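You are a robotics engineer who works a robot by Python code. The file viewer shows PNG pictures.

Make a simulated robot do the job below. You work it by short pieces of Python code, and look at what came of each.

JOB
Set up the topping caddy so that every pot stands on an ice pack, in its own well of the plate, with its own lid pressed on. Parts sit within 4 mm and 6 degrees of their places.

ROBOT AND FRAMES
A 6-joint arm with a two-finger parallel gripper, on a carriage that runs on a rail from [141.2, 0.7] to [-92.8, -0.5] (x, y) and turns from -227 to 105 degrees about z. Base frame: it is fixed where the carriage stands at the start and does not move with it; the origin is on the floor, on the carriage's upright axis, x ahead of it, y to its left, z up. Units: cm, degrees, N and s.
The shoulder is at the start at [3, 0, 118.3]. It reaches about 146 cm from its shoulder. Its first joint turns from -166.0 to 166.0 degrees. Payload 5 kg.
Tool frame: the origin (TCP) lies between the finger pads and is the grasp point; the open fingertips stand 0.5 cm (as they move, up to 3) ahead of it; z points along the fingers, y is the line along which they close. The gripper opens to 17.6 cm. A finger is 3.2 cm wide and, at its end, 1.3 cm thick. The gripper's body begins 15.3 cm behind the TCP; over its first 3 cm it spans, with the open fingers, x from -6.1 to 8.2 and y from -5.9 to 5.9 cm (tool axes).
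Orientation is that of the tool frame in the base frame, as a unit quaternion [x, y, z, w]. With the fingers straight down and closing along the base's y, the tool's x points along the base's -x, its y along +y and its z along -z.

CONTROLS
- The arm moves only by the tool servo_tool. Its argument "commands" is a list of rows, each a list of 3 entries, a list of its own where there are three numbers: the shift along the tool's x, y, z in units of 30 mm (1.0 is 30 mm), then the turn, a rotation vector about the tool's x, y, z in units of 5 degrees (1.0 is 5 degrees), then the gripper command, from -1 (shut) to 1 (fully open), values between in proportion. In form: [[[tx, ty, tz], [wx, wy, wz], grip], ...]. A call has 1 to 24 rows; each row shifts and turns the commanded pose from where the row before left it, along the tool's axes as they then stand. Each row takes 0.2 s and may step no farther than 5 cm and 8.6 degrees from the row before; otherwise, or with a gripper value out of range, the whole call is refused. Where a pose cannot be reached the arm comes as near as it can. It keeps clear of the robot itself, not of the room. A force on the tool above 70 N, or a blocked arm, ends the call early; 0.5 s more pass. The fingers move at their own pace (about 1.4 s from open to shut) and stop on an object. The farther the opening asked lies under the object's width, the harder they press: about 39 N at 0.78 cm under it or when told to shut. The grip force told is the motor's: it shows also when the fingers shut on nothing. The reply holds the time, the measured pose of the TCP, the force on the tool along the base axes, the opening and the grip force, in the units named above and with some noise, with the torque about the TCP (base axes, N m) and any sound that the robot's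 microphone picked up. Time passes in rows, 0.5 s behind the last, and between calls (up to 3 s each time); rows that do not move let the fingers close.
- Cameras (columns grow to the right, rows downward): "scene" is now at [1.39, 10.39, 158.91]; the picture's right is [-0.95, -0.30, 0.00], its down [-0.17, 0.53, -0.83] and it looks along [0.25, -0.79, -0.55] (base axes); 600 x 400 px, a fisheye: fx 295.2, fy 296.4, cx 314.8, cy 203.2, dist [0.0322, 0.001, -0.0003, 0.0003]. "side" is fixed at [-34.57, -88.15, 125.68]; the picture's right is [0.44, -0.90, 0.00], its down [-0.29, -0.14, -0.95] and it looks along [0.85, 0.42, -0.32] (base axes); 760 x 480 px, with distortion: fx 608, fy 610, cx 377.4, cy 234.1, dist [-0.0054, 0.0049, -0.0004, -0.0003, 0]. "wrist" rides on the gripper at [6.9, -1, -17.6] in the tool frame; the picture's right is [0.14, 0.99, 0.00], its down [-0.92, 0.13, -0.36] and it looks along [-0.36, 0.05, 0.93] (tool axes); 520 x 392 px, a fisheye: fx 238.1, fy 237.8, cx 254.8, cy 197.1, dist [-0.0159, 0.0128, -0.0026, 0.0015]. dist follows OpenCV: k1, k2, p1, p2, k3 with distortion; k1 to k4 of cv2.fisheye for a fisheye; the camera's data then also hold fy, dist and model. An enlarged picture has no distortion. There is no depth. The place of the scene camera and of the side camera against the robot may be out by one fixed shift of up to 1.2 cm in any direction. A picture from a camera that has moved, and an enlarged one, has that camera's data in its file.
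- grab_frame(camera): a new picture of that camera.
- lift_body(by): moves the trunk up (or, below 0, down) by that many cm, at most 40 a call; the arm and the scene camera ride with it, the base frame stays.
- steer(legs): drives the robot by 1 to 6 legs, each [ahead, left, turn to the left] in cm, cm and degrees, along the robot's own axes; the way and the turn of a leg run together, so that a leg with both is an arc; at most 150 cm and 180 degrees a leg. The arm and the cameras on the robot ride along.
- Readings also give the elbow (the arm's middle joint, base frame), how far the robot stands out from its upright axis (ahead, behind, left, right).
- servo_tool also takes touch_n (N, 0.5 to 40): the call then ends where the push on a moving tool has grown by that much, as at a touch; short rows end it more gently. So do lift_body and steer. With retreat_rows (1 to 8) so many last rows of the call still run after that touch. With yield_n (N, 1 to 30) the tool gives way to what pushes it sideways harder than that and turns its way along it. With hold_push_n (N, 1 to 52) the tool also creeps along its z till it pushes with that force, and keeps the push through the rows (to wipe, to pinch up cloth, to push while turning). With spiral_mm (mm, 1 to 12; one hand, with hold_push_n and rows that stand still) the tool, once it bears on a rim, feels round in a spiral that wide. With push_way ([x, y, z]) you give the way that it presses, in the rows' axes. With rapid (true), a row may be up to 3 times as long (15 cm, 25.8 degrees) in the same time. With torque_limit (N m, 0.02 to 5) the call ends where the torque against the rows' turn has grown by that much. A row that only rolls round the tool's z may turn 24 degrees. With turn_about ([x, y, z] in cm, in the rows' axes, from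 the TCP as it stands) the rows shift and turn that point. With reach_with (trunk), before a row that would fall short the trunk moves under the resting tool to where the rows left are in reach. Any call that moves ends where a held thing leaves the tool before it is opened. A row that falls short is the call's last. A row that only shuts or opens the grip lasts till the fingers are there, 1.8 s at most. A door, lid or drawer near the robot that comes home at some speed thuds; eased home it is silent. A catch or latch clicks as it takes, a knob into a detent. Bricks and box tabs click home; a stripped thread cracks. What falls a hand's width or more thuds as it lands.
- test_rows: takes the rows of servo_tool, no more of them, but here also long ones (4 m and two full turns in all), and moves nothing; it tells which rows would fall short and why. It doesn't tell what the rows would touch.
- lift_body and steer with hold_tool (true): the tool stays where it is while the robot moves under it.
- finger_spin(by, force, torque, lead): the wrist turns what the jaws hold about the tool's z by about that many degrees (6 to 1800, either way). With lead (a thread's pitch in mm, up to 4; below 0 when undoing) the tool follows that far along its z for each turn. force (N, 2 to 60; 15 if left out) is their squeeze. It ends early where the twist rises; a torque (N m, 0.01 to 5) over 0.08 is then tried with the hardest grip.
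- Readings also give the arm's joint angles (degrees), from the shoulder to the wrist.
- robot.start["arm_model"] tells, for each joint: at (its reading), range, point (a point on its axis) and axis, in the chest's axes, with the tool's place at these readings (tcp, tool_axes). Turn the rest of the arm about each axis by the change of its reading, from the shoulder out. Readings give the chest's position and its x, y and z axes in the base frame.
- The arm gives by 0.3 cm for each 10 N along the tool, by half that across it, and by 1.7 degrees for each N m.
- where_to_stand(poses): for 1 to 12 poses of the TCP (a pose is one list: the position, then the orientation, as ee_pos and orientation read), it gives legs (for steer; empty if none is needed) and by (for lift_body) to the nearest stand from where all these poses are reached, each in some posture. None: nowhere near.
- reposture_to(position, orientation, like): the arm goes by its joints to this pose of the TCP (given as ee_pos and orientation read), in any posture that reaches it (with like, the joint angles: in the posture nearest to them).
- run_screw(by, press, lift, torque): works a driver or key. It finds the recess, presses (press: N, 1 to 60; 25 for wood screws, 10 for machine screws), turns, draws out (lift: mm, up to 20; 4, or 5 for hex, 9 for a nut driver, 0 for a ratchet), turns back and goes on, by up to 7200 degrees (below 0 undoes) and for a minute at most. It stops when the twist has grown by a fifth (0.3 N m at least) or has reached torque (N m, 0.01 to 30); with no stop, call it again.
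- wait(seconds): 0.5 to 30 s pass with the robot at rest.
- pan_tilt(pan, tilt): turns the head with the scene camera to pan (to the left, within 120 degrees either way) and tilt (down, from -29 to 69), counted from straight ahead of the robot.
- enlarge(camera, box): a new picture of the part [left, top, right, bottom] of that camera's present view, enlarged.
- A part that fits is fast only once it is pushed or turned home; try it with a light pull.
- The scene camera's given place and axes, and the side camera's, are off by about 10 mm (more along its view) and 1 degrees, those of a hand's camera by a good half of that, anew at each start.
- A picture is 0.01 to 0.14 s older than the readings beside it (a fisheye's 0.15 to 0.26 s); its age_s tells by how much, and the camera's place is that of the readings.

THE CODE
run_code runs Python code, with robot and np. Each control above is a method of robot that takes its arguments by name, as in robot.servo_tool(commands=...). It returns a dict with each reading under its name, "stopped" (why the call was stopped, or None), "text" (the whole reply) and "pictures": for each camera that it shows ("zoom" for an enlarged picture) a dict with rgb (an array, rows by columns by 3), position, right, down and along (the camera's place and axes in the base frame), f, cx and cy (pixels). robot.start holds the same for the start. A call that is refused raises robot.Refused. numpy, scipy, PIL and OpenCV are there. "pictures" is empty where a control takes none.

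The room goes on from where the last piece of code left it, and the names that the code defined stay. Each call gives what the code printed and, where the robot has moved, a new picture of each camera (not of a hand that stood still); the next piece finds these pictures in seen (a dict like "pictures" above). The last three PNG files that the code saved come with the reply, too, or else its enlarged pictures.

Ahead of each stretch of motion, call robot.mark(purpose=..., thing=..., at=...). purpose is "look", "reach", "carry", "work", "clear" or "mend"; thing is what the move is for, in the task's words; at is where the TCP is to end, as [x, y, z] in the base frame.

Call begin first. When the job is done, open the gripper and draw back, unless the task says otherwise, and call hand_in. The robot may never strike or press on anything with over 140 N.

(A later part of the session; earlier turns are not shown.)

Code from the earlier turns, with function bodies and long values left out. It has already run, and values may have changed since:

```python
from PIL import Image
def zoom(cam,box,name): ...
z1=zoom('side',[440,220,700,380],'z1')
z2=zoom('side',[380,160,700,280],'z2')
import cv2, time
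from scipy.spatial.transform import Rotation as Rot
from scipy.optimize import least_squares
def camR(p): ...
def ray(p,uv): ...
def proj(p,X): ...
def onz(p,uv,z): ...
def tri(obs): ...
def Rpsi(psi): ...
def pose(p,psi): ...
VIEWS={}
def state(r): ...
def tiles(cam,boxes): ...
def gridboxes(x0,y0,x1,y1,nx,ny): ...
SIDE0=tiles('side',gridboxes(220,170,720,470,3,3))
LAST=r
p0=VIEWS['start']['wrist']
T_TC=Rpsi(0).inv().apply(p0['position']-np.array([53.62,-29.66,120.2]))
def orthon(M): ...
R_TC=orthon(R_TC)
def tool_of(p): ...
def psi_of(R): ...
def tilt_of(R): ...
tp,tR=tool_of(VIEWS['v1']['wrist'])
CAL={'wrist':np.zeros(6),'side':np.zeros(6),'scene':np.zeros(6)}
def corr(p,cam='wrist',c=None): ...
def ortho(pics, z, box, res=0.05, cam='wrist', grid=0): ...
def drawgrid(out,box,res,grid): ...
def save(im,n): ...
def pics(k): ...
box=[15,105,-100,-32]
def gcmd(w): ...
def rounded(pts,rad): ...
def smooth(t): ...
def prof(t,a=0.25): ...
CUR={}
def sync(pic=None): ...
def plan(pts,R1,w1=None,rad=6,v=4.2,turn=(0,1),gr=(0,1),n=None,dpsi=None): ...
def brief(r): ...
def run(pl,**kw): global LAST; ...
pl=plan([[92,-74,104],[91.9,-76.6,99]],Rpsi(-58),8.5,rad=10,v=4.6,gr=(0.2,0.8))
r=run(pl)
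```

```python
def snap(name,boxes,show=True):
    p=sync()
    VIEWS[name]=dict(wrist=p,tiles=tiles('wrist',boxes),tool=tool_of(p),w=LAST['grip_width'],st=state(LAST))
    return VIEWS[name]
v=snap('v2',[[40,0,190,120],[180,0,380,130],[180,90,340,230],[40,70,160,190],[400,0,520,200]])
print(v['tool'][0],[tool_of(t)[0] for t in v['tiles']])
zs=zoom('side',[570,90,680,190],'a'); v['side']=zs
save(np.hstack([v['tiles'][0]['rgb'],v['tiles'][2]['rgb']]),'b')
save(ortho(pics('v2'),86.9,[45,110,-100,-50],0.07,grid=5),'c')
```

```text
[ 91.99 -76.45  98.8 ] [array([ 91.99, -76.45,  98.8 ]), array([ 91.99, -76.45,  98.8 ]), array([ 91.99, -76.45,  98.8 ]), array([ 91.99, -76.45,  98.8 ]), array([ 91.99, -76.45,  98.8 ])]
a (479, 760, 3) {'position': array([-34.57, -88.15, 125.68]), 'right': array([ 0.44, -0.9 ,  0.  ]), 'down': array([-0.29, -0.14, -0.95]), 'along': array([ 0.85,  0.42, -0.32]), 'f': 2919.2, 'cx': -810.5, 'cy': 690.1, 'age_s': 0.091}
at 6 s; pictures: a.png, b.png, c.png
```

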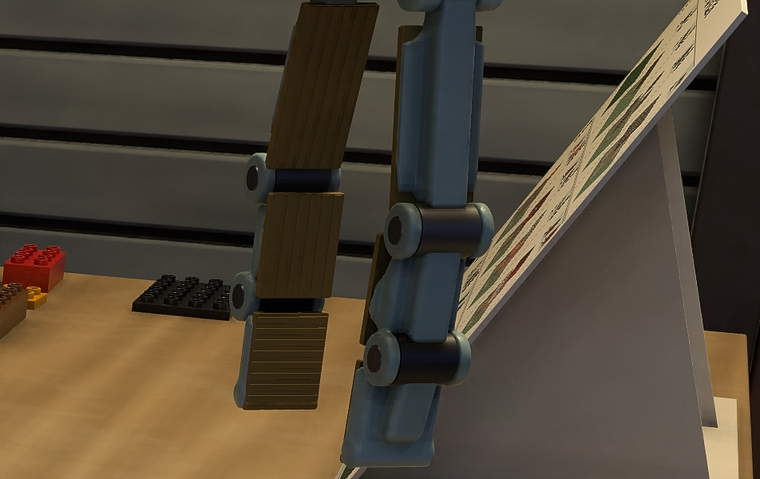

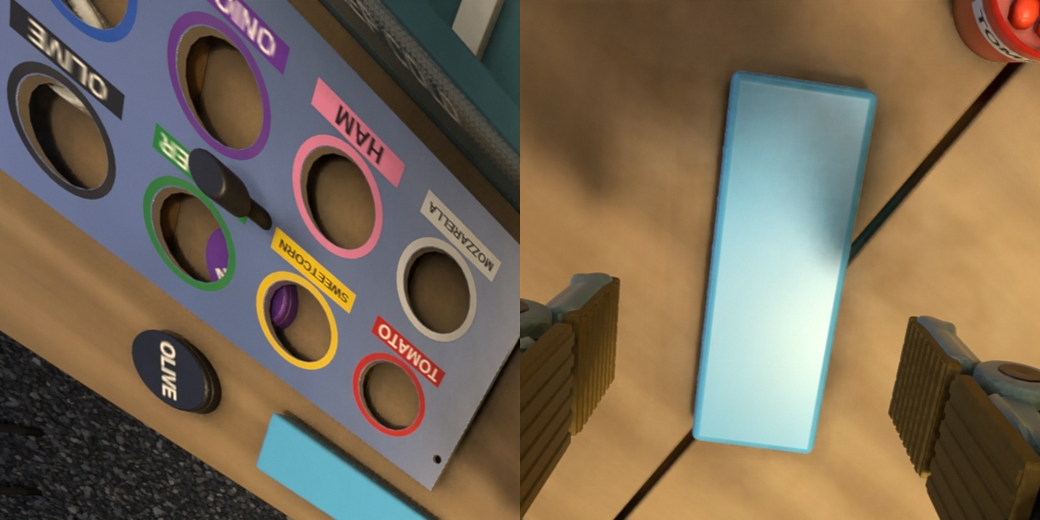

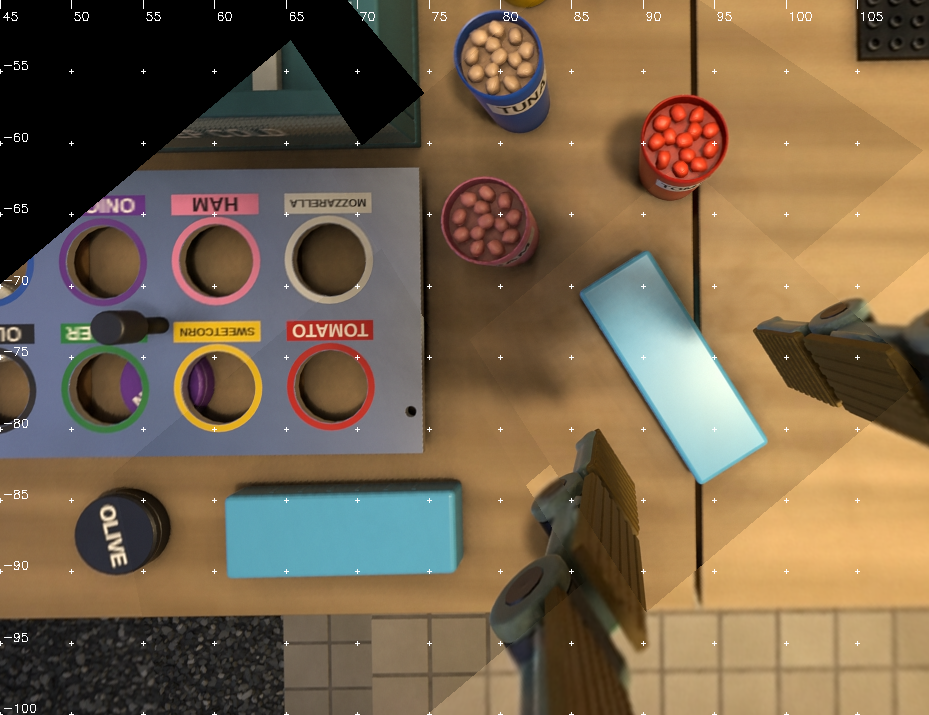

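```python
def patch(pp,X,hw,hh,res,cam='wrist'):
    box=[X[0]-hw,X[0]+hw,X[1]-hh,X[1]+hh]
    return ortho(pp,X[2],box,res,cam)
def feat(im):
    g=im.astype(np.float32); g=cv2.GaussianBlur(g,(0,0),1.5)
    gx=cv2.Sobel(g,cv2.CV_32F,1,0); gy=cv2.Sobel(g,cv2.CV_32F,0,1)
    return np.sqrt(np.sqrt((gx**2+gy**2).sum(2)))
def match(ref,im):
    m=cv2.matchTemplate(feat(im),feat(ref),cv2.TM_CCOEFF_NORMED)
    j,i=np.unravel_index(m.argmax(),m.shape)
    if j in(0,m.shape[0]-1) or i in(0,m.shape[1]-1): return None,0
    dx=0.5*(m[j,i-1]-m[j,i+1])/(m[j,i-1]-2*m[j,i]+m[j,i+1]); dy=0.5*(m[j-1,i]-m[j+1,i])/(m[j-1,i]-2*m[j,i]+m[j+1,i])
    return np.array([i+dx-(m.shape[1]-1)/2,j+dy-(m.shape[0]-1)/2]),m[j,i]
OBS={}   # name -> {view: unit ray in raw camera axes}
PTS={}
def vcam(k): return 'side' if k.startswith('side') else 'wrist'
VIEWS['side']=dict(wrist=VIEWS['start']['side'],tiles=SIDE0)
def addobs(name,k,X):
    q=corr(VIEWS[k]['wrist'],vcam(k)); d=camR(q).T@(np.array(X)-q['position'])
    OBS.setdefault(name,{})[k]=d/np.linalg.norm(d)
FE={}
def track(name,X,hw,hh,ref,views,srch=1.6,thr=0.6,res=0.04,keep=False):
    X=np.array(X,float); FE[name]=dict(hw=hw,hh=hh,ref=ref)
    R=patch(pics(ref),X,hw,hh,res,vcam(ref))
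    if not keep: OBS[name]={}; PTS[name]=X
    addobs(name,ref,X); out=[]
    for k in views:
        if k==ref: continue
        im=patch(pics(k),X,hw+srch,hh+srch,res,vcam(k))
        if (im.sum(2)==0).mean()>0.15: continue
        d,s=match(R,im)
        if d is not None and s>thr:
            addobs(name,k,X+[d[0]*res,-d[1]*res,0]); out.append('%s %.2f (%.2f %.2f)'%(k,s,d[0]*res,-d[1]*res))
    return out
def solve(verbose=True,extra=None):
    names=[n for n in OBS if len(OBS[n])>=2]; ks=sorted({k for n in names for k in OBS[n]})
    wk=[k for k in ks if vcam(k)=='wrist']
    def unpack(x):
        return {'wrist':x[:6],'side':x[6:12]},{k:x[12+6*i:18+6*i] for i,k in enumerate(wk)},x[12+6*len(wk):].reshape(-1,3)
    idx={k:[i for i,n in enumerate(names) if k in OBS[n]] for k in ks}
    D={k:np.array([OBS[names[i]][k] for i in idx[k]]) for k in ks}
    def f(x,det=False):
        c,pv,P=unpack(x); out=[]; dd={}
        for k in ks:
            q=corr(VIEWS[k]['wrist'],c=c[vcam(k)]+(pv[k] if k in pv else 0))
            d=(P[idx[k]]-q['position'])@camR(q); L=np.linalg.norm(d,axis=1)[:,None]
            e=(d/L-D[k]); dd[k]=np.linalg.norm(e*L,axis=1)
            out.append((e/(0.0007+0.015/L)).ravel())
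        out+= [c['wrist'][:3]/0.5,c['wrist'][3:]/0.5,c['side'][:3]/1.2,c['side'][3:]/1.0]
        for k in wk: out+=[pv[k][:3]/PVS[0],pv[k][3:]/PVS[1]]
        if extra: out.append(extra(c,dict(zip(names,P))))
        return dd if det else np.concatenate(out)
    x0=np.r_[CAL['wrist'],CAL['side'],np.zeros(6*len(wk)),np.array([PTS[n] for n in names]).ravel()]
    s=least_squares(f,x0,loss='soft_l1'); c,pv,P=unpack(s.x)
    CAL['wrist'],CAL['side']=c['wrist'].copy(),c['side'].copy()
    for n,p in zip(names,P): PTS[n]=p.copy()
    sd=np.sqrt(np.diag(np.linalg.inv(s.jac.T@s.jac)))
    print('wrist',CAL['wrist'],'sd',sd[:6]); print('side',CAL['side'],'sd',sd[6:12])
    dd=f(s.x,True)
    for k in ks: print(k,len(dd[k]),'rms %.3f max %.3f'%(np.sqrt((dd[k]**2).mean()),dd[k].max()),names[idx[k][dd[k].argmax()]],pv.get(k,''))
    if verbose:
        for n in names: print(n,PTS[n],list(OBS[n]))
PVS=[0.02,0.02]
V=['start','v1','v2','side']
L=dict(tHam=([60,-64.3,86.9],3.3,1.1,'v2'),tMoz=([68,-64.2,86.9],3.3,1.1,'v2'),tSw=([60.2,-73.2,86.9],2.8,1,'v2'),tTom=([68.1,-73.1,86.9],3.3,1.1,'v2'),
 hole2=([73.7,-78.7,86.9],.6,.6,'v2'),lOl=([53,-87.5,86.9],1.3,2.4,'v2'),tOn=([52.3,-65,86.9],3.3,1.1,'start'),tTu=([44.6,-65.1,86.9],3.3,1.1,'start'),tOl=([44.6,-74,86.9],3.3,1.1,'start'),
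 ice1=([43.8,-50.8,86.9],2.4,1.3,'start'),ice2=([51.5,-50.6,86.9],2.4,1.3,'start'),ice3=([59.3,-50.4,86.9],2.4,1.3,'start'),ice4=([67,-50.3,86.9],2.4,1.3,'start'),
 lTu=([32.4,-49.4,86.9],2.3,1,'start'),lTo=([23.7,-50.2,86.9],2.3,1,'start'),lPe=([31.7,-40,86.9],2.3,1,'start'),lHa=([23.6,-40.1,86.9],2.3,1,'start'),lSw=([29,-60.6,86.9],2,1.2,'start'))
for n,(X,hw,hh,ref) in L.items(): print(n,track(n,X,hw,hh,ref,V,srch=2))
def lift(k,X,z):
    c=corr(VIEWS[k]['wrist'],vcam(k))['position']; X=np.array(X,float); return c+(X-c)*(z-c[2])/(X[2]-c[2])
for n,X in dict(pHam=[78.9,-65.4],pTom=[92.9,-59.7],pTun=[79.8,-53.9]).items():
    print(n,track(n,lift('v2',X+[86.9],90.5),1.7,1.7,'v2',V[:3],srch=2,thr=.5))
for n,X in dict(pSw=[80.3,-49.9],pMo=[88,-47.6],pOn=[86.2,-38.5],pOl=[77,-41.1]).items():
    print(n,track(n,lift('v1',X+[86.9],90.5),1.7,1.7,'v1',V[:2],srch=2,thr=.5))
solve()
```

```text
tHam ['start 0.89 (0.20 -0.57)', 'v1 0.93 (-0.21 -1.16)', 'side 0.92 (1.73 -1.80)']
tMoz ['v1 0.89 (-0.20 -1.12)', 'side 0.92 (1.73 -1.93)']
tSw ['start 0.77 (0.14 -0.47)', 'v1 0.82 (-0.25 -1.14)']
tTom ['v1 0.77 (-0.24 -1.11)']
hole2 ['v1 0.93 (-0.28 -1.05)']
lOl ['start 0.97 (-0.80 -0.03)', 'v1 0.89 (-0.68 -0.79)']
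tOn ['v1 0.83 (-0.52 -0.57)', 'side 0.87 (1.43 -1.06)']
tTu ['side 0.91 (1.35 -0.89)']
tOl ['side 0.83 (1.06 -1.02)']
ice1 []
ice2 ['v1 0.91 (0.11 -0.44)', 'side 0.78 (0.17 -1.81)']
ice3 ['v1 0.91 (0.22 -0.45)', 'side 0.85 (0.24 -1.96)']
ice4 ['v1 0.95 (0.35 -0.44)']
lTu ['side 0.95 (0.34 -1.29)']
lTo ['side 0.96 (0.32 -1.13)']
lPe ['side 0.95 (0.63 -1.11)']
lHa ['side 0.97 (0.61 -0.97)']
lSw ['side 0.94 (0.01 -1.37)']
pHam []
pTom []
pTun []
pSw []
pMo ['start 0.51 (0.43 0.45)']
pOn []
pOl []
wrist [-0.08  0.4   0.06 -0.54 -0.12  0.32] sd [0.22 0.25 0.47 0.15 0.28 0.16]
side [-0.37  0.09  1.04  0.08 -0.49 -0.28] sd [0.46 0.8  0.41 0.4  0.27 0.43]
side 12 rms 0.006 max 0.012 lPe 
start 15 rms 0.005 max 0.010 pMo [-0.  0. -0. -0. -0.  0.]
v1 11 rms 0.008 max 0.016 tHam [ 0. -0.  0. -0.  0.  0.]
v2 6 rms 0.004 max 0.008 tHam [-0.  0.  0.  0.  0. -0.]
tHam [ 60.83 -64.81  87.23] ['v2', 'start', 'v1', 'side']
tMoz [ 68.71 -64.75  87.26] ['v2', 'v1', 'side']
tSw [ 60.92 -73.58  87.22] ['v2', 'start', 'v1']
tTom [ 68.73 -73.52  87.28] ['v2', 'v1']
hole2 [ 74.17 -79.11  87.25] ['v2', 'v1']
lOl [ 52.79 -88.09  86.47] ['v2', 'start', 'v1']
tOn [ 52.94 -64.83  87.23] ['start', 'v1', 'side']
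tTu [ 45.28 -64.85  87.21] ['start', 'side']
tOl [ 45.22 -73.73  87.16] ['start', 'side']
ice2 [ 52.31 -50.78  86.52] ['start', 'v1', 'side']
ice3 [ 60.2  -50.65  86.54] ['start', 'v1', 'side']
ice4 [ 68.01 -50.62  86.53] ['start', 'v1']
lTu [ 33.1  -49.35  86.61] ['start', 'side']
lTo [ 24.39 -50.08  86.59] ['start', 'side']
lPe [ 32.47 -39.89  86.67] ['start', 'side']
lHa [ 24.37 -39.93  86.66] ['start', 'side']
lSw [ 29.61 -60.6   86.53] ['start', 'side']
pMo [ 89.01 -45.99  91.39] ['v1', 'start']
at 6 s; pictures: none, as the robot has not moved
```

```python
def crops(items,name,h=14,s=9):
    ims=[]
    for p,(u,v) in items:
        im=cv2.getRectSubPix(p['rgb'],(2*h+1,2*h+1),(float(u),float(v)))
        im=np.clip(255*(im/255.)**0.7,0,255).astype(np.uint8)
        im=cv2.resize(im,None,fx=s,fy=s,interpolation=cv2.INTER_CUBIC); c=(2*h+1)*s//2
        cv2.drawMarker(im,(c,c),(255,0,0),cv2.MARKER_CROSS,12,1); ims.append(im)
    while len(ims)%4: ims.append(np.zeros_like(ims[0]))
    save(np.vstack([np.hstack(ims[i:i+4]) for i in range(0,len(ims),4)]),name)
f0,f1=VIEWS['start']['fing']; t2=VIEWS['v2']['tiles'][2]
FT=[(f0,(411,143)),(f0,(416,254)),(f1,(64,120)),(f1,(33,208)),(t2,(99,279)),(t2,(94,374)),(t2,(390,318)),(t2,(369,413)),(zs,(244,409)),(zs,(317,408))]
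crops(FT,'a')
def intool(p,uv,axis,val):
    q=corr(p); tp,tR=tool_of(p); o=tR.inv().apply(q['position']-tp); d=tR.inv().apply(ray(q,uv))
    return o+d*(val-o[axis])/d[axis]
for (p,uv),y in zip(FT[:8],[-8.81,-8.81,8.81,8.81,-4.27,-4.27,4.27,4.27]): print(intool(p,uv,1,y))
tp,tR=VIEWS['v2']['tool']
for a,b in ((6,8),(7,9)):
    X,e=tri([(corr(FT[a][0]),FT[a][1]),(corr(zs,'side'),FT[b][1])]); print(tR.inv().apply(X-tp),e)
```

```text
[ 1.65 -8.81 -0.61]
[-1.47 -8.81 -0.64]
[ 1.41  8.81 -0.05]
[-1.87  8.81  0.06]
[ 1.8  -4.27  0.91]
[-1.01 -4.27  0.96]
[1.3  4.27 2.69]
[-1.9   4.27  2.71]
[1.38 4.17 2.32] [0.01 0.01]
[-1.8   4.15  2.34] [0.06 0.06]
at 6 s; pictures: a.png
```

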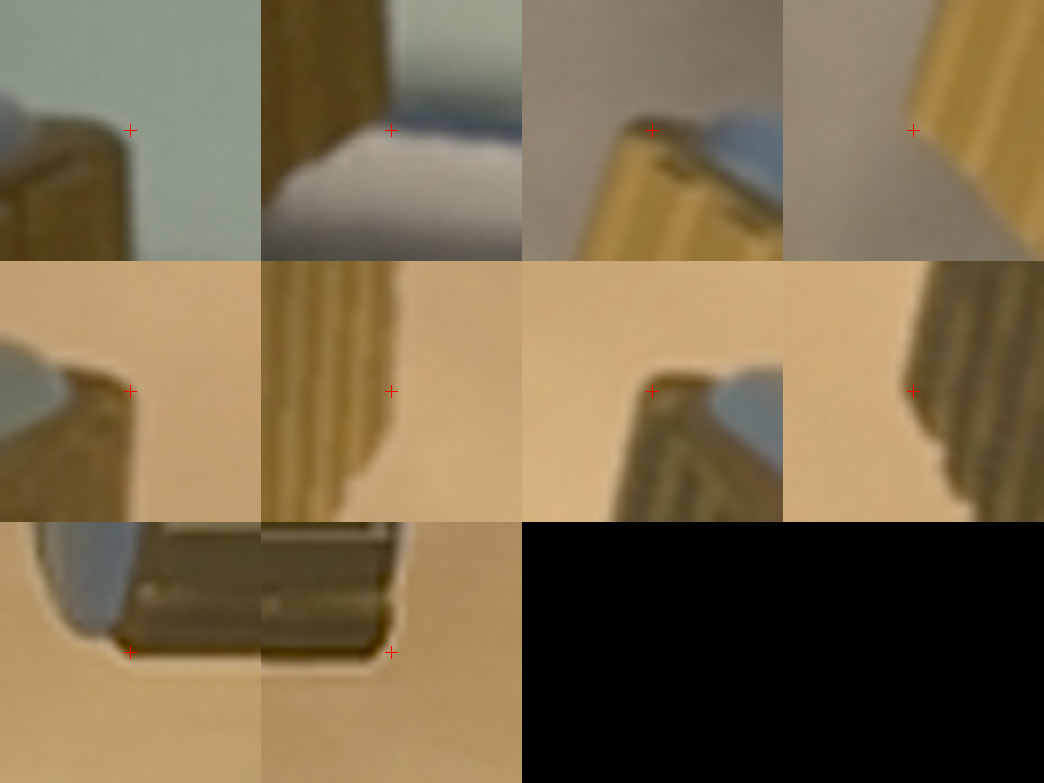

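```python
FO=[('start',f0,(411,141.5),1.58,-8.81),('start',f0,(416,253.5),-1.58,-8.81),('start',f1,(61.5,118.5),1.58,8.81),('start',f1,(32.5,207.5),-1.58,8.81),
    ('v2',t2,(99.7,277.5),1.58,-4.27),('v2',t2,(94.3,377),-1.58,-4.27),('v2',t2,(389,316.5),1.58,4.27),('v2',t2,(368,414),-1.58,4.27)]
FR=[(k,orthon(camR(p)).T@ray(p,uv),x,y) for k,p,uv,x,y in FO]
def fres(c,k,z):
    o=T_TC+R_TC@c[:3]; R=R_TC@Rot.from_rotvec(np.radians(c[3:])).as_matrix(); out=[]
    for kk,d,x,y in FR:
        if kk==k:
            d=R@d; q=o+d*(z-o[2])/d[2]; out+=[q[0]-x,q[1]-y]
    return np.array(out)
def bestz(c,k):
    a=fres(c,k,0); b=fres(c,k,1)-a; return -a@b/(b@b)
def fextra(c,P):
    c=c['wrist']; return np.r_[fres(c,'start',0.5)/0.08,fres(c,'v2',bestz(c,'v2'))/0.08]
solve(extra=fextra)
c=CAL['wrist']; print(fres(c,'start',.5),bestz(c,'start'),bestz(c,'v2'),fres(c,'v2',bestz(c,'v2')),T_TC+R_TC@c[:3])
for a,b in ((6,8),(7,9)):
    X,e=tri([(corr(FO[a][1]),FO[a][2]),(corr(zs,'side'),FT[b][1])]); print(tR.inv().apply(X-tp),e)
print('crack',tri([(corr(t2),(43,478)),(corr(t2),(44,477))])[0] if 0 else '')
for n,X in dict(pk1=[(t2,(213,70)),(z1,(360,9))],pk2=[(t2,(358,91)),(z1,(578,3))]).items(): pass
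pc=[(213,70),(358,91),(291,454),(174,440)]
for z in (86.5,87,87.5):
    Q=onz(corr(t2),pc,z); print(z,Q.mean(0),np.linalg.norm(Q-np.roll(Q,1,0),axis=1),np.degrees(np.arctan2(*(Q[2]+Q[3]-Q[0]-Q[1])[1::-1])))
zD=zoom('side',[555,205,660,250],'a')
```

```text
wrist [ 0.15  0.06  0.73 -0.68 -0.22  0.17] sd [0.07 0.05 0.08 0.09 0.15 0.1 ]
side [-0.42  0.63  1.27 -0.02 -0.49 -0.41] sd [0.47 0.73 0.37 0.41 0.27 0.42]
side 12 rms 0.008 max 0.012 tMoz 
start 15 rms 0.010 max 0.027 pMo [-0. -0. -0. -0. -0.  0.]
v1 11 rms 0.017 max 0.040 lOl [ 0.  0.  0. -0.  0.  0.]
v2 6 rms 0.007 max 0.013 lOl [-0. -0. -0.  0. -0. -0.]
tHam [ 60.94 -64.75  86.49] ['v2', 'start', 'v1', 'side']
tMoz [ 68.81 -64.68  86.51] ['v2', 'v1', 'side']
tSw [ 61.04 -73.51  86.51] ['v2', 'start', 'v1']
tTom [ 68.84 -73.44  86.56] ['v2', 'v1']
hole2 [ 74.3  -79.01  86.57] ['v2', 'v1']
lOl [ 52.93 -88.04  85.79] ['v2', 'start', 'v1']
tOn [ 53.04 -64.78  86.47] ['start', 'v1', 'side']
tTu [ 45.37 -64.8   86.47] ['start', 'side']
tOl [ 45.32 -73.69  86.43] ['start', 'side']
ice2 [ 52.39 -50.71  85.73] ['start', 'v1', 'side']
ice3 [ 60.28 -50.57  85.77] ['start', 'v1', 'side']
ice4 [ 68.11 -50.52  85.82] ['start', 'v1']
lTu [ 33.16 -49.29  85.83] ['start', 'side']
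lTo [ 24.45 -50.02  85.81] ['start', 'side']
lPe [ 32.51 -39.82  85.88] ['start', 'side']
lHa [ 24.41 -39.87  85.86] ['start', 'side']
lSw [ 29.68 -60.55  85.78] ['start', 'side']
pMo [ 89.06 -45.82  90.79] ['v1', 'start']
[ 0.05  0.01 -0.03 -0.01  0.01 -0.02 -0.05  0.  ] 0.49091817471638877 2.8407639142371006 [ 0.01 -0.01  0.06 -0.   -0.02 -0.01 -0.04  0.01] [  6.6   -0.78 -16.76]
[1.46 4.29 3.03] [0.06 0.06]
[-1.78  4.31  3.06] [0.07 0.07]
crack 
86.5 [ 92.62 -76.14  86.5 ] [15.99  5.68 15.99  5.57] -57.826277150696654
87 [ 92.54 -76.06  87.  ] [15.71  5.59 15.71  5.48] -57.82627715069662
87.5 [ 92.46 -75.98  87.5 ] [15.44  5.49 15.44  5.38] -57.82627715069659
a (479, 760, 3) {'position': array([-34.57, -88.15, 125.68]), 'right': array([ 0.44, -0.9 ,  0.  ]), 'down': array([-0.29, -0.14, -0.95]), 'along': array([ 0.85,  0.42, -0.32]), 'f': 4389.0, 'cx': -1282.8, 'cy': 286.7, 'age_s': 0.091}
at 6 s; pictures: a.png
```

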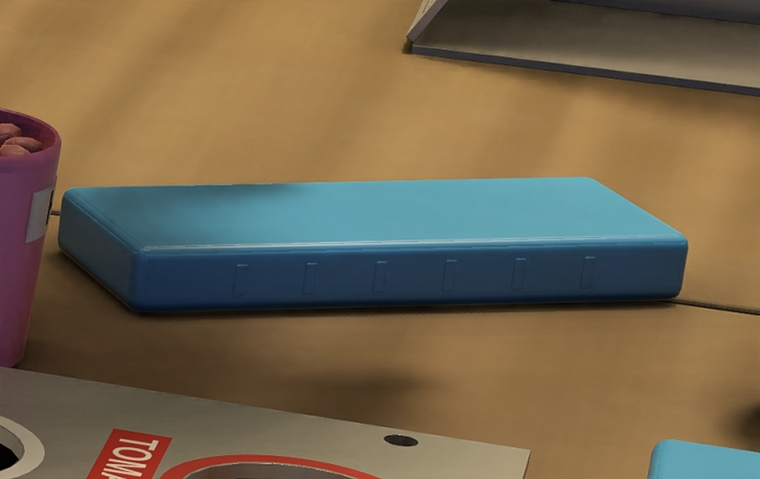

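```python
for a,b in (((213,70),(138,248)),((358,91),(64,189)),((174,440),(688,238)),((291,454),(588,177))):
    print(tri([(corr(t2),a),(corr(zD,'side'),b)]))
def vert(p,uv,xy,cam='side'):
    q=corr(p,cam); d=ray(q,uv); t=((np.array(xy[:2])-q['position'][:2])@d[:2])/(d[:2]@d[:2]); return q['position']+t*d
X=tri([(corr(t2),(213,70)),(corr(zD,'side'),(138,248))])[0]; print('bottom',vert(zD,(135,314),X))
tf=tiles('wrist',[[300,160,400,270]])[0]
# view of the finger in the tool's plane x=+2.1
def toolplane(p,xval,box,res=0.02):
    tp,tR=tool_of(p); ys=np.arange(box[0],box[1],res); zs_=np.arange(box[2],box[3],res); Y,Z=np.meshgrid(ys,zs_)
    P=tp+tR.apply(np.c_[np.full(Y.size,xval),Y.ravel(),Z.ravel()]); uv=proj(corr(p),P).reshape(Y.shape+(2,)).astype(np.float32)
    return cv2.remap(p['rgb'],uv[...,0],uv[...,1],cv2.INTER_CUBIC)
im=toolplane(tf,2.1,[2,10,-9,4])
im=np.clip(255*(im/255.)**0.7,0,255).astype(np.uint8)
for y in range(2,10):
    for z in range(-9,4): cv2.drawMarker(im,(int((y-2)/.02),int((z+9)/.02)),(255,0,0),0,5,1)
save(np.hstack([im[:520],tf['rgb']]) if 0 else im,'a'); save(tf['rgb'],'b')
save(np.vstack([ortho(pics('start'),85.75,[35,78,-66,-39],0.045,grid=2)]),'c')
```

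```text
(array([ 85.97, -70.92,  86.63]), array([0.02, 0.02]))
(array([ 90.77, -67.97,  86.55]), array([0.1, 0.1]))
(array([ 94.53, -84.39,  86.46]), array([0.03, 0.03]))
(array([ 99.23, -81.4 ,  86.48]), array([0.02, 0.02]))
bottom [ 85.99 -71.06  84.72]
at 6 s; pictures: a.png, b.png, c.png
```

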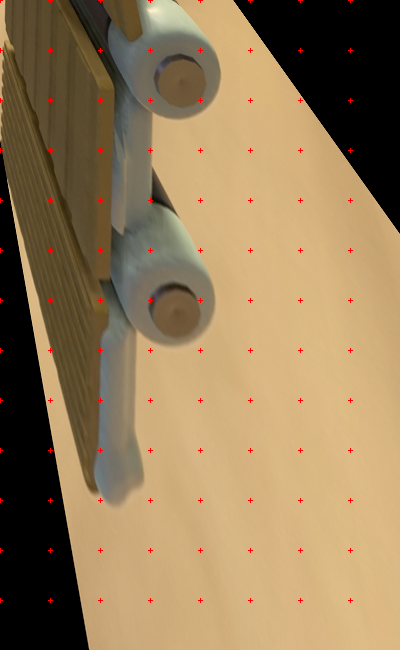

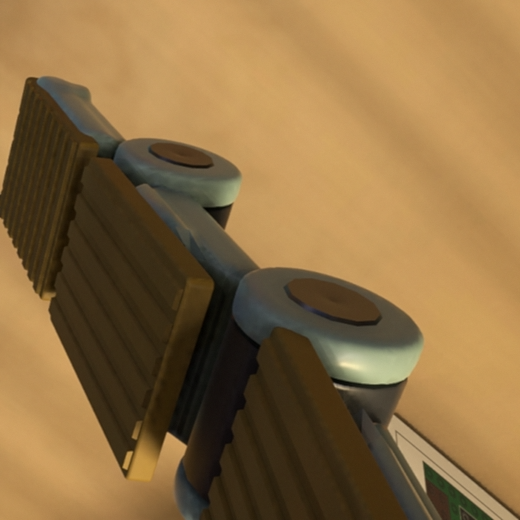

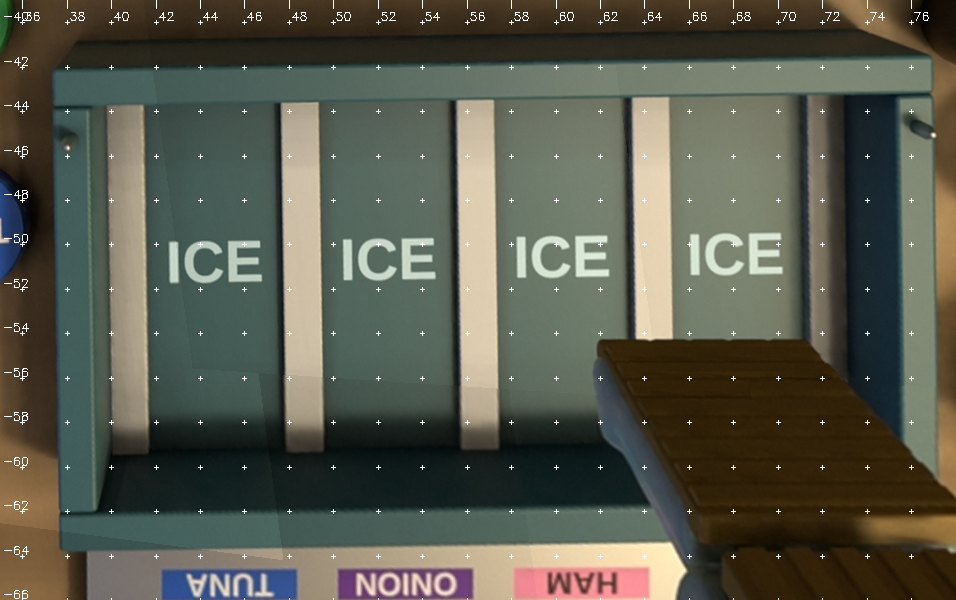

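```python
def frommeas(): CUR['p']=CUR['meas'].copy(); CUR['R']=CUR['Rmeas']
def go(pts,psi,w=None,kw={},**k):
    frommeas(); R=psi if isinstance(psi,Rot) else Rpsi(psi)
    return run(plan(pts,R,w,**k),**kw)
def grip(w,n=1):
    global LAST
    r=robot.servo_tool(commands=[[[0,0,0],[0,0,0],gcmd(w)]]*n); LAST=r; CUR['w']=w; brief(r); sync(r['pictures'].get('wrist'))
    print('  meas',CUR['meas'],'%.2f'%psi_of(CUR['Rmeas']),tilt_of(CUR['Rmeas'])); return r
robot.mark(purpose='reach',thing='ice pack',at=[92.62,-76.16,88.6])
r=go([[92.62,-76.16,88.6]],-57.8,7.0,v=2.6)
```

```text
t 8.1 pos [92.58, -76.26, 88.5] F [-0.9, 0.2, -0.3] M [-0.01, 0.0, -0.01] w 6.98 gf 0.1 J [59.7, 52.6, 0.0, 86.0, -0.1, 41.2, -1.4] stopped None
  >> ["joints allow a turn about the tool's z of: [170.0, -170.0]"]
  cmd [ 92.62 -76.16  88.6 ] -57.80 meas [ 92.55 -76.28  88.58] -57.85 [ 0.12 -0.3 ] rows 6
at 8 s; pictures: scene, wrist, side
```

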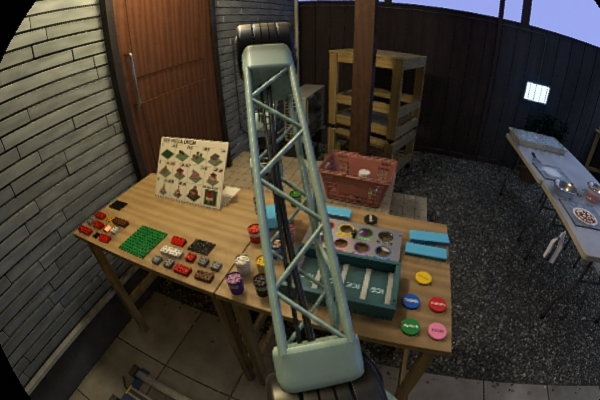

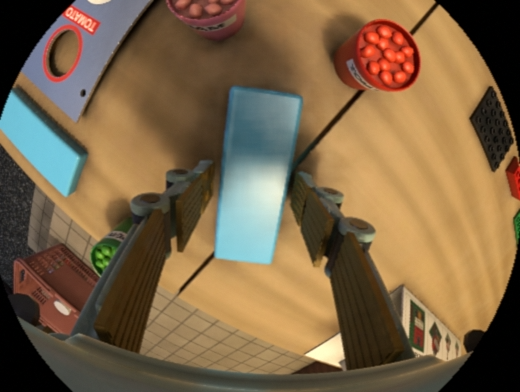

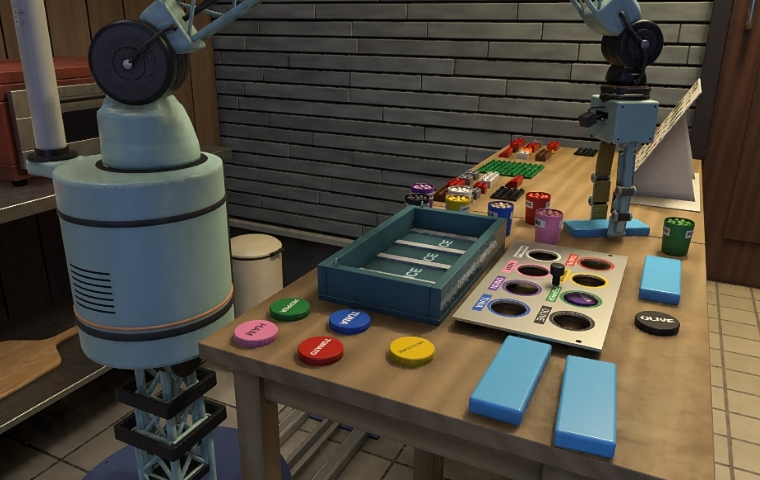

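```python
v=snap('v3',[[20,0,130,130],[320,10,430,110]])
robot.mark(purpose='reach',thing='ice pack',at=[92.6,-76.2,88.6])
r=grip(4.6)
p=zoom('side',[560,170,660,250],'a')
v=snap('v3g',[[190,70,330,280]]); save(v['tiles'][0]['rgb'],'b')
```

```text
t 8.8 pos [92.59, -76.26, 88.54] F [-0.3, -0.7, -0.4] M [0.09, 0.05, 0.02] w 5.82 gf 38.7 J [59.7, 52.6, 0.0, 86.0, -0.1, 41.1, -1.4] stopped None
  >> ['mean force: [-0.39, -0.25, -0.12]', "joints allow a turn about the tool's z of: [170.0, -170.0]"]
  meas [ 92.56 -76.29  88.61] -57.85 [ 0.13 -0.33]
a (479, 760, 3) {'position': array([-34.57, -88.15, 125.68]), 'right': array([ 0.44, -0.9 ,  0.  ]), 'down': array([-0.29, -0.14, -0.95]), 'along': array([ 0.85,  0.42, -0.32]), 'f': 3648.3, 'cx': -1017.3, 'cy': 383.5, 'age_s': 0.068}
at 9 s; pictures: scene, wrist, side, a.png, b.png
```

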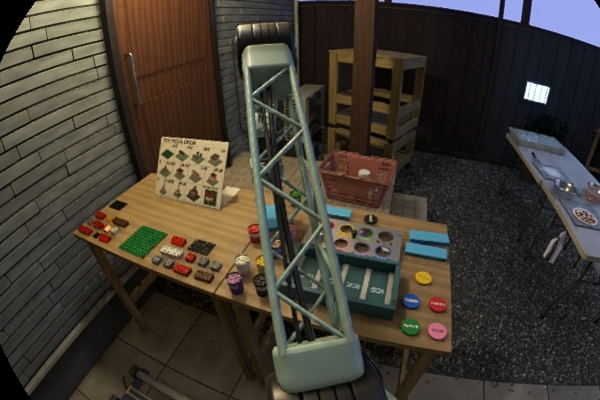

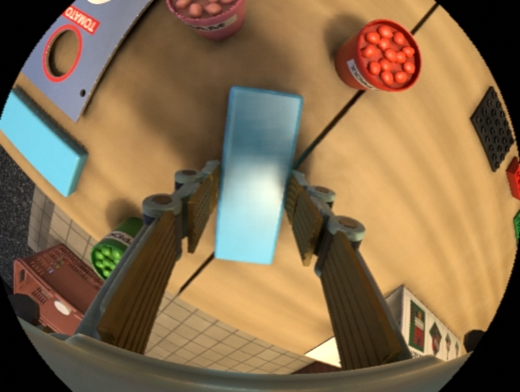

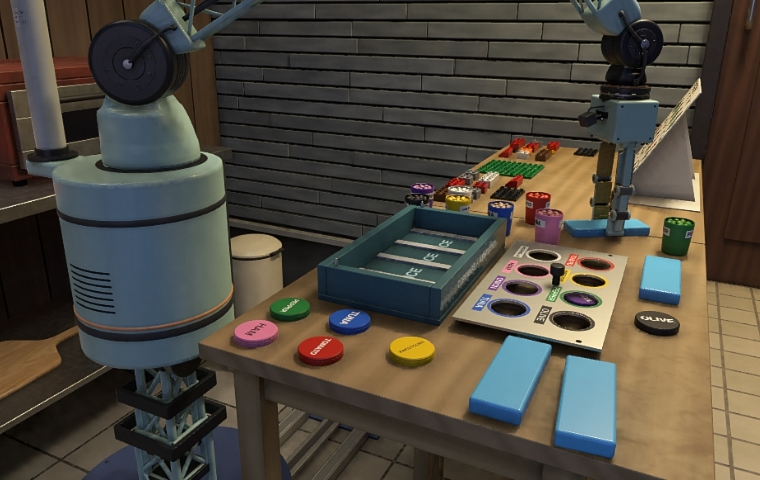

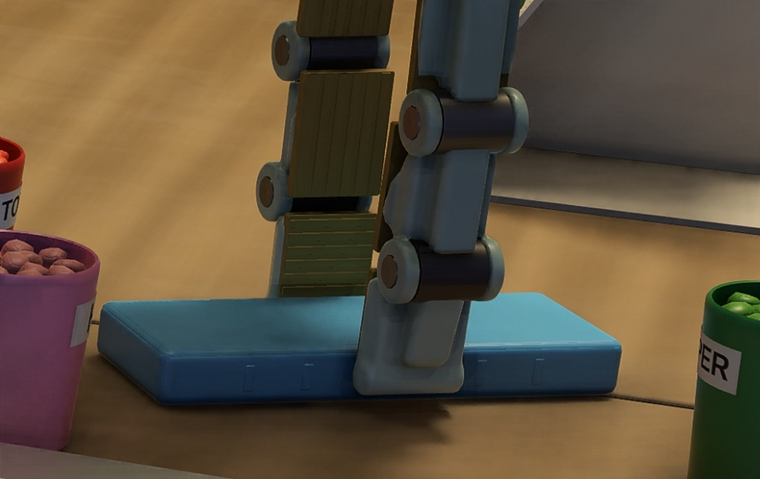

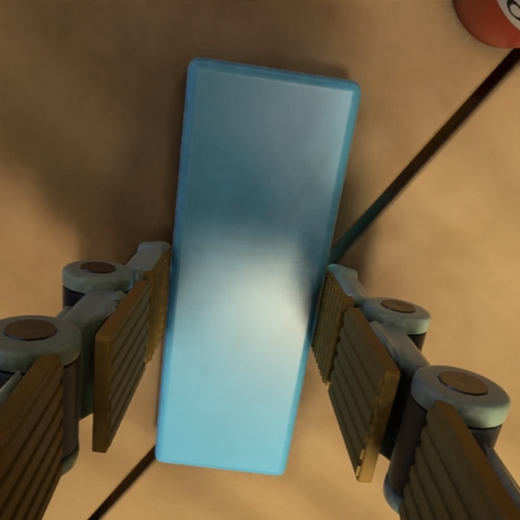

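```python
tp,tR=VIEWS['v3g']['tool']
def sideplane(p,uv,yv):
    q=corr(p,'side'); o=tR.inv().apply(q['position']-tp); d=tR.inv().apply(ray(q,uv)); return o+d*(yv-o[1])/d[1]
print('tip',sideplane(p,(410,393),-4.1),'pack bottom',sideplane(p,(330,402),-2.7),sideplane(p,(520,397),-2.7),'top',sideplane(p,(330,352),-2.7),'knuckle',sideplane(p,(450,301),-4.3))
t=VIEWS['v3g']['tiles'][0]
Q=onz(corr(t),[(188,58),(362,81),(284,476),(155,462)],86.5); print(Q.mean(0),np.linalg.norm(Q-np.roll(Q,1,0),axis=1),tR.inv().apply(Q-tp))
zt=zoom('side',[400,215,500,275],'a')
zt2=zoom('side',[310,235,460,330],'b')
save(ortho(pics('v1'),85.75,[50,78,-66,-39],0.04,grid=2),'c')
```

```text
tip [ 0.06 -4.1   3.2 ] pack bottom [ 2.07 -2.7   3.93] [-4.56 -2.7   3.99] top [ 2.29 -2.7   2.16] knuckle [-0.78 -4.3  -0.02]
[ 92.51 -76.26  86.5 ] [15.97  5.72 16.03  5.72] [[ 8.02 -2.89  2.07]
 [ 8.1   2.83  2.06]
 [-7.93  2.84  2.15]
 [-7.95 -2.87  2.16]]
a (479, 760, 3) {'position': array([-34.57, -88.15, 125.68]), 'right': array([ 0.44, -0.9 ,  0.  ]), 'down': array([-0.29, -0.14, -0.95]), 'along': array([ 0.85,  0.42, -0.32]), 'f': 4616.6, 'cx': -171.5, 'cy': 156.8, 'age_s': 0.068}
b (479, 760, 3) {'position': array([-34.57, -88.15, 125.68]), 'right': array([ 0.44, -0.9 ,  0.  ]), 'down': array([-0.29, -0.14, -0.95]), 'along': array([ 0.85,  0.42, -0.32]), 'f': 3074.1, 'cx': 341.3, 'cy': -4.7, 'age_s': 0.068}
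at 9 s; pictures: a.png, b.png, c.png
```

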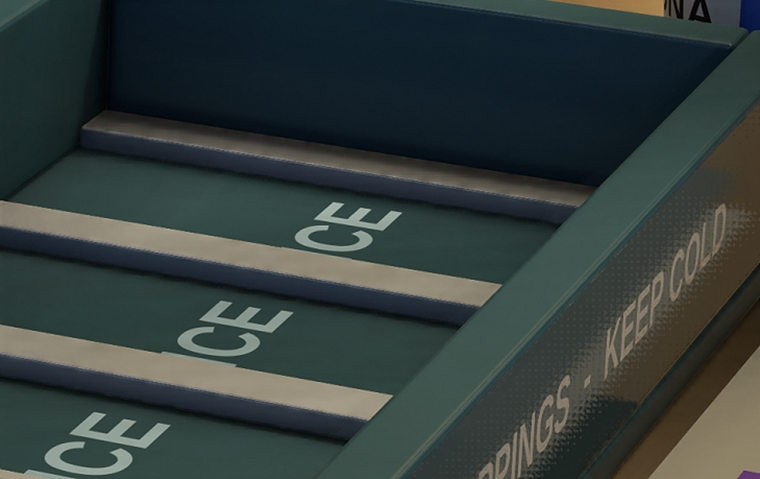

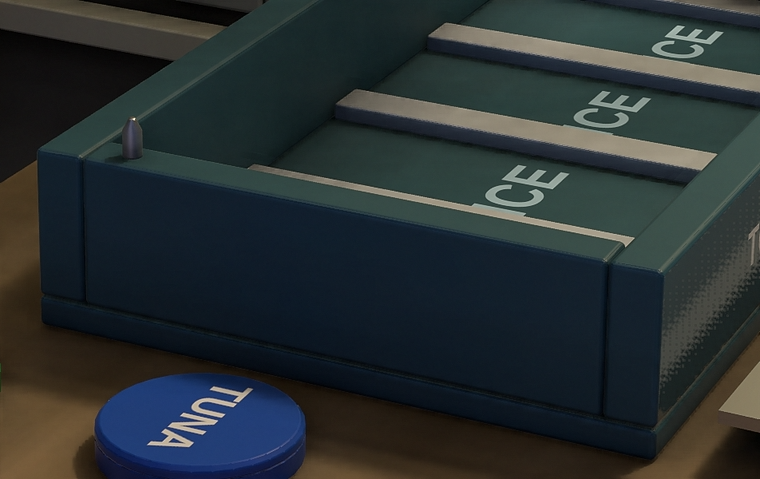

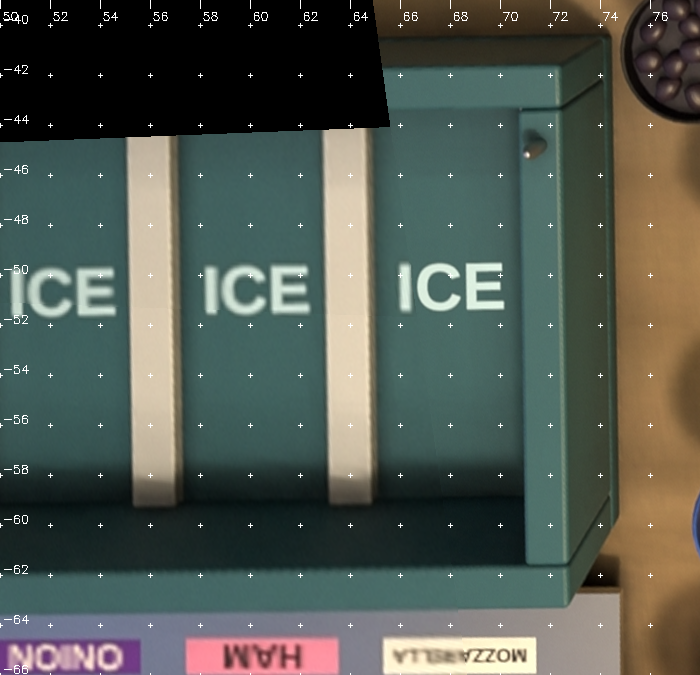

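```python
# keep the commanded pose cumulatively from here on
mp,mR=VIEWS['v2']['tool']; cp,cR=np.array([91.9,-76.6,99.]),Rpsi(-58)
CUR['p']=cp+cR.apply(mR.inv().apply(np.array([92.62,-76.16,88.6])-mp)); CUR['R']=cR*mR.inv()*Rpsi(-57.8)
print(CUR['p'],psi_of(CUR['R']),tilt_of(CUR['R']))
OFF=np.array([0,0,-0.15])
def go(pts,psi,w=None,kw={},**k):
    R=psi if isinstance(psi,Rot) else Rpsi(psi)
    return run(plan([np.array(p,float)-OFF for p in pts],R,w,**k),**kw)
def near(pts,psi,w=None,kw={},rot=True,**k):
    # short move: takes out the present difference between command and reading
    R=psi if isinstance(psi,Rot) else Rpsi(psi); off=CUR['meas']-CUR['p']
    if rot: R=CUR['R']*CUR['Rmeas'].inv()*R
    return run(plan([np.array(p,float)-off for p in pts],R,w,**k),**kw)
robot.mark(purpose='carry',thing='ice pack',at=[68.1,-50.53,96])
r=go([[92.55,-76.3,100],[68.1,-50.53,100],[68.1,-50.53,96]],-89.25,rad=6,v=3.8,turn=(0.2,0.9))
```

```text
[ 92.57 -76.33  88.8 ] -58.00767335868851 [ 0.21 -0.1 ]
t 12.7 pos [68.14, -50.4, 95.94] F [-0.4, -0.3, -1.1] M [-0.08, -0.04, -0.02] w 5.82 gf 38.5 J [68.0, 29.6, 0.0, 132.2, 0.1, 18.3, 21.6] stopped None
  >> ["joints allow a turn about the tool's z of: [150.0, -190.0]"]
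  cmd [ 68.1  -50.53  96.15] -89.25 meas [ 68.1  -50.52  96.16] -89.31 [-0.08 -0.01] rows 17
at 13 s; pictures: scene, wrist, side
```

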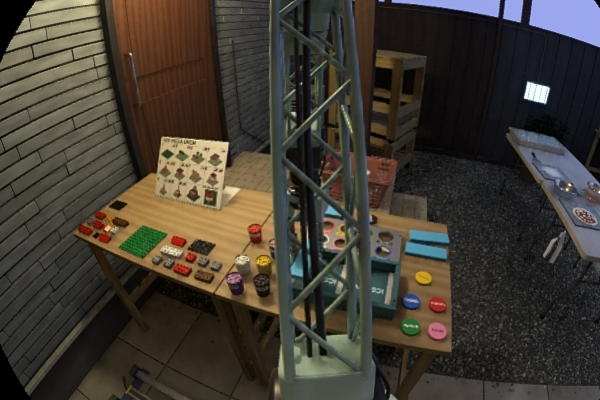

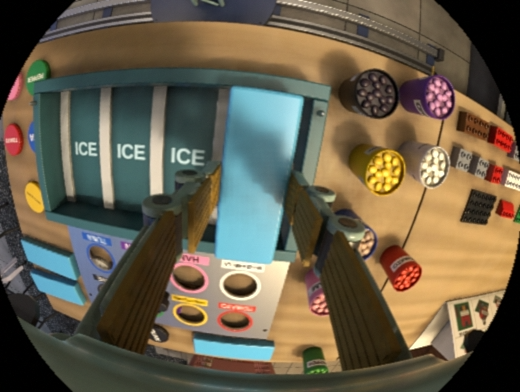

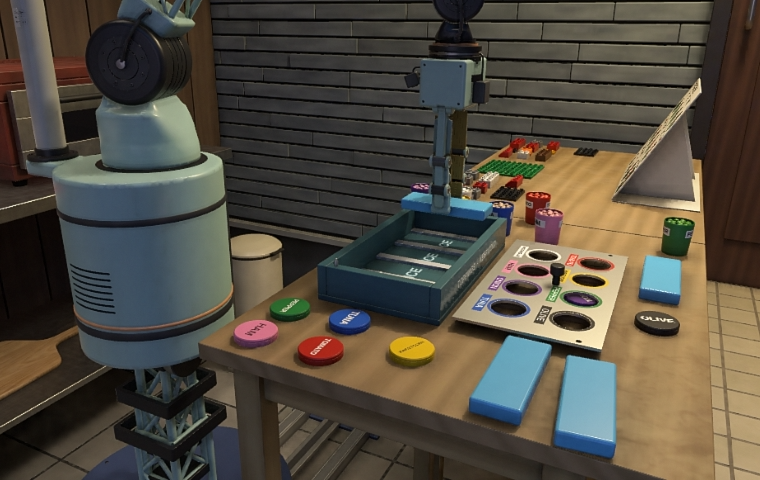

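```python
v=snap('v4',[[20,70,130,230],[110,70,230,190],[215,65,345,190],[330,55,460,200],[160,240,300,365],[360,190,440,310]])
print(v['tool'][0])
def retrack(views,names=None,thr=0.7,srch=0.6):
    for n in (names or list(FE)):
        F=FE[n]
        if len(OBS[n])<2 and not names: continue
        # keep the same physical feature: its place as seen from the reference view
        q=corr(VIEWS[F['ref']]['wrist'],vcam(F['ref'])); d=camR(q)@OBS[n][F['ref']]
        X=q['position']+d*(PTS[n][2]-q['position'][2])/d[2]
        o=track(n,X,F['hw'],F['hh'],F['ref'],views,srch=srch,thr=thr,keep=True)
        if o: print(n,o)
PTS['ice1']=np.array([44.5,-50.8,85.7])
retrack(['v4','v3']); retrack(['v4'],['ice1'])
solve(False,extra=fextra)
save(ortho(pics('v4'),85.75,[35,98,-72,-34],0.06,grid=2),'a')
```

```text
[ 68.1  -50.52  96.16]
tHam ['v4 0.75 (-0.26 -0.29)']
tMoz ['v4 0.84 (-0.17 -0.27)']
tSw ['v4 0.91 (-0.27 -0.45)']
tTom ['v4 0.92 (-0.18 -0.39)', 'v3 0.98 (-0.06 -0.01)']
hole2 ['v4 0.92 (-0.11 -0.48)', 'v3 0.94 (-0.08 0.00)']
ice2 ['v4 0.98 (-0.28 -0.18)']
ice3 ['v4 0.96 (-0.23 -0.18)']
lTo ['v4 0.90 (-0.36 -0.15)']
lPe ['v4 0.89 (-0.23 -0.14)']
lHa ['v4 0.94 (-0.21 -0.13)']
lSw ['v4 0.86 (-0.50 -0.27)']
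ice1 ['v4 0.93 (-0.35 -0.16)']
wrist [ 0.16  0.13  0.7  -0.4  -0.21  0.05] sd [0.05 0.05 0.07 0.07 0.08 0.06]
side [-0.3   0.34  1.19 -0.13 -0.57 -0.54] sd [0.36 0.46 0.27 0.28 0.21 0.23]
side 12 rms 0.008 max 0.015 lHa 
start 16 rms 0.018 max 0.038 pMo [-0.02  0.   -0.01  0.   -0.04 -0.  ]
v1 11 rms 0.021 max 0.027 hole2 [ 0.04  0.    0.02 -0.01  0.05  0.02]
v2 6 rms 0.017 max 0.026 tSw [-0.03  0.01 -0.01  0.   -0.01 -0.01]
v3 2 rms 0.010 max 0.011 tTom [-0. -0. -0.  0. -0. -0.]
v4 12 rms 0.015 max 0.029 tSw [ 0.03 -0.01  0.01  0.01  0.01 -0.  ]
at 13 s; pictures: a.png
```

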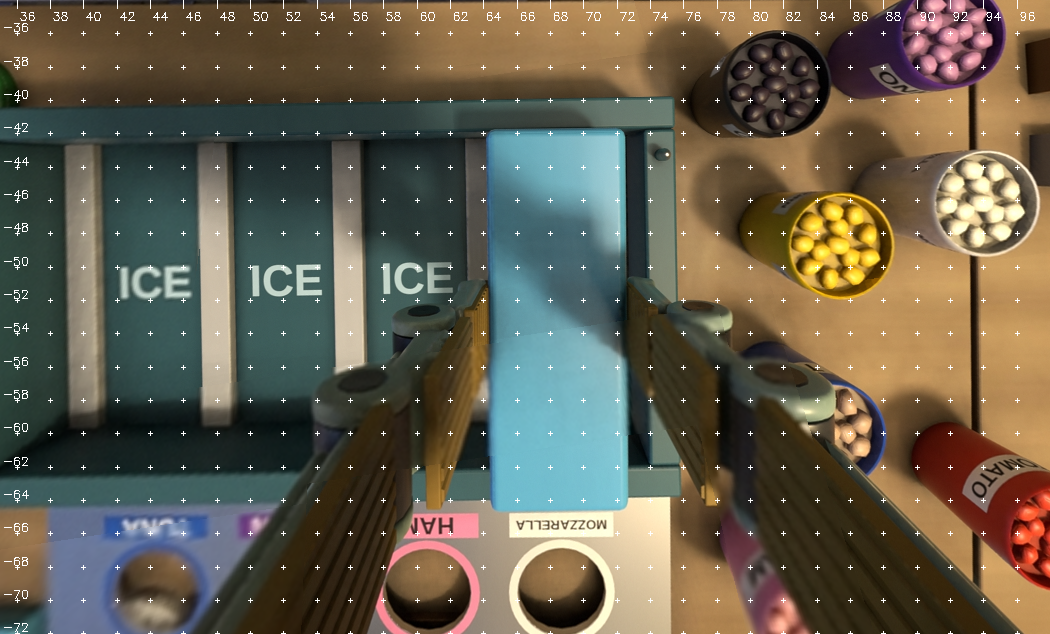

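```python
t=VIEWS['v3g']['tiles'][0]; tp,tR=VIEWS['v3g']['tool']
X,e=tri([(corr(t),(97,268)),(corr(p,'side'),(389,270))]); print('knuckle L',tR.inv().apply(X-tp),e)
X,e=tri([(corr(t),(397,305)),(corr(p,'side'),(267,190))]); print('knuckle R',tR.inv().apply(X-tp),e)
tk=tiles('wrist',[[280,160,350,230],[160,150,230,220]])
ims=[]
for tt,bx in zip(tk,([1,7,-6,5],[-7,-1,-6,5])):
    im=toolplane(tt,2.05,bx); im=np.clip(255*(im/255.)**0.7,0,255).astype(np.uint8)
    for y in range(bx[0],bx[1]):
        for z in range(-6,5): cv2.drawMarker(im,(int((y-bx[0])/.02),int((z+6)/.02)),(255,0,0),0,5,1)
    ims.append(im)
save(np.hstack(ims[::-1]),'a')
bx=[66,78,-48,-39]
save(np.vstack([np.hstack([ortho(pics(k),90.5,bx,0.025,vcam(k),grid=1) for k in kk]) for kk in (('start','v1'),('v4','side'))]),'b')
zs4=zoom('side',[400,150,500,230],'c')
```

```text
knuckle L [ 1.7  -4.71 -1.44] [0.02 0.02]
knuckle R [ 1.75  4.6  -1.47] [0.02 0.02]
c (479, 760, 3) {'position': array([-34.57, -88.15, 125.68]), 'right': array([ 0.44, -0.9 ,  0.  ]), 'down': array([-0.29, -0.14, -0.95]), 'along': array([ 0.85,  0.42, -0.32]), 'f': 3652.1, 'cx': -56.3, 'cy': 503.6, 'age_s': 0.075}
at 13 s; pictures: a.png, b.png, c.png
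```

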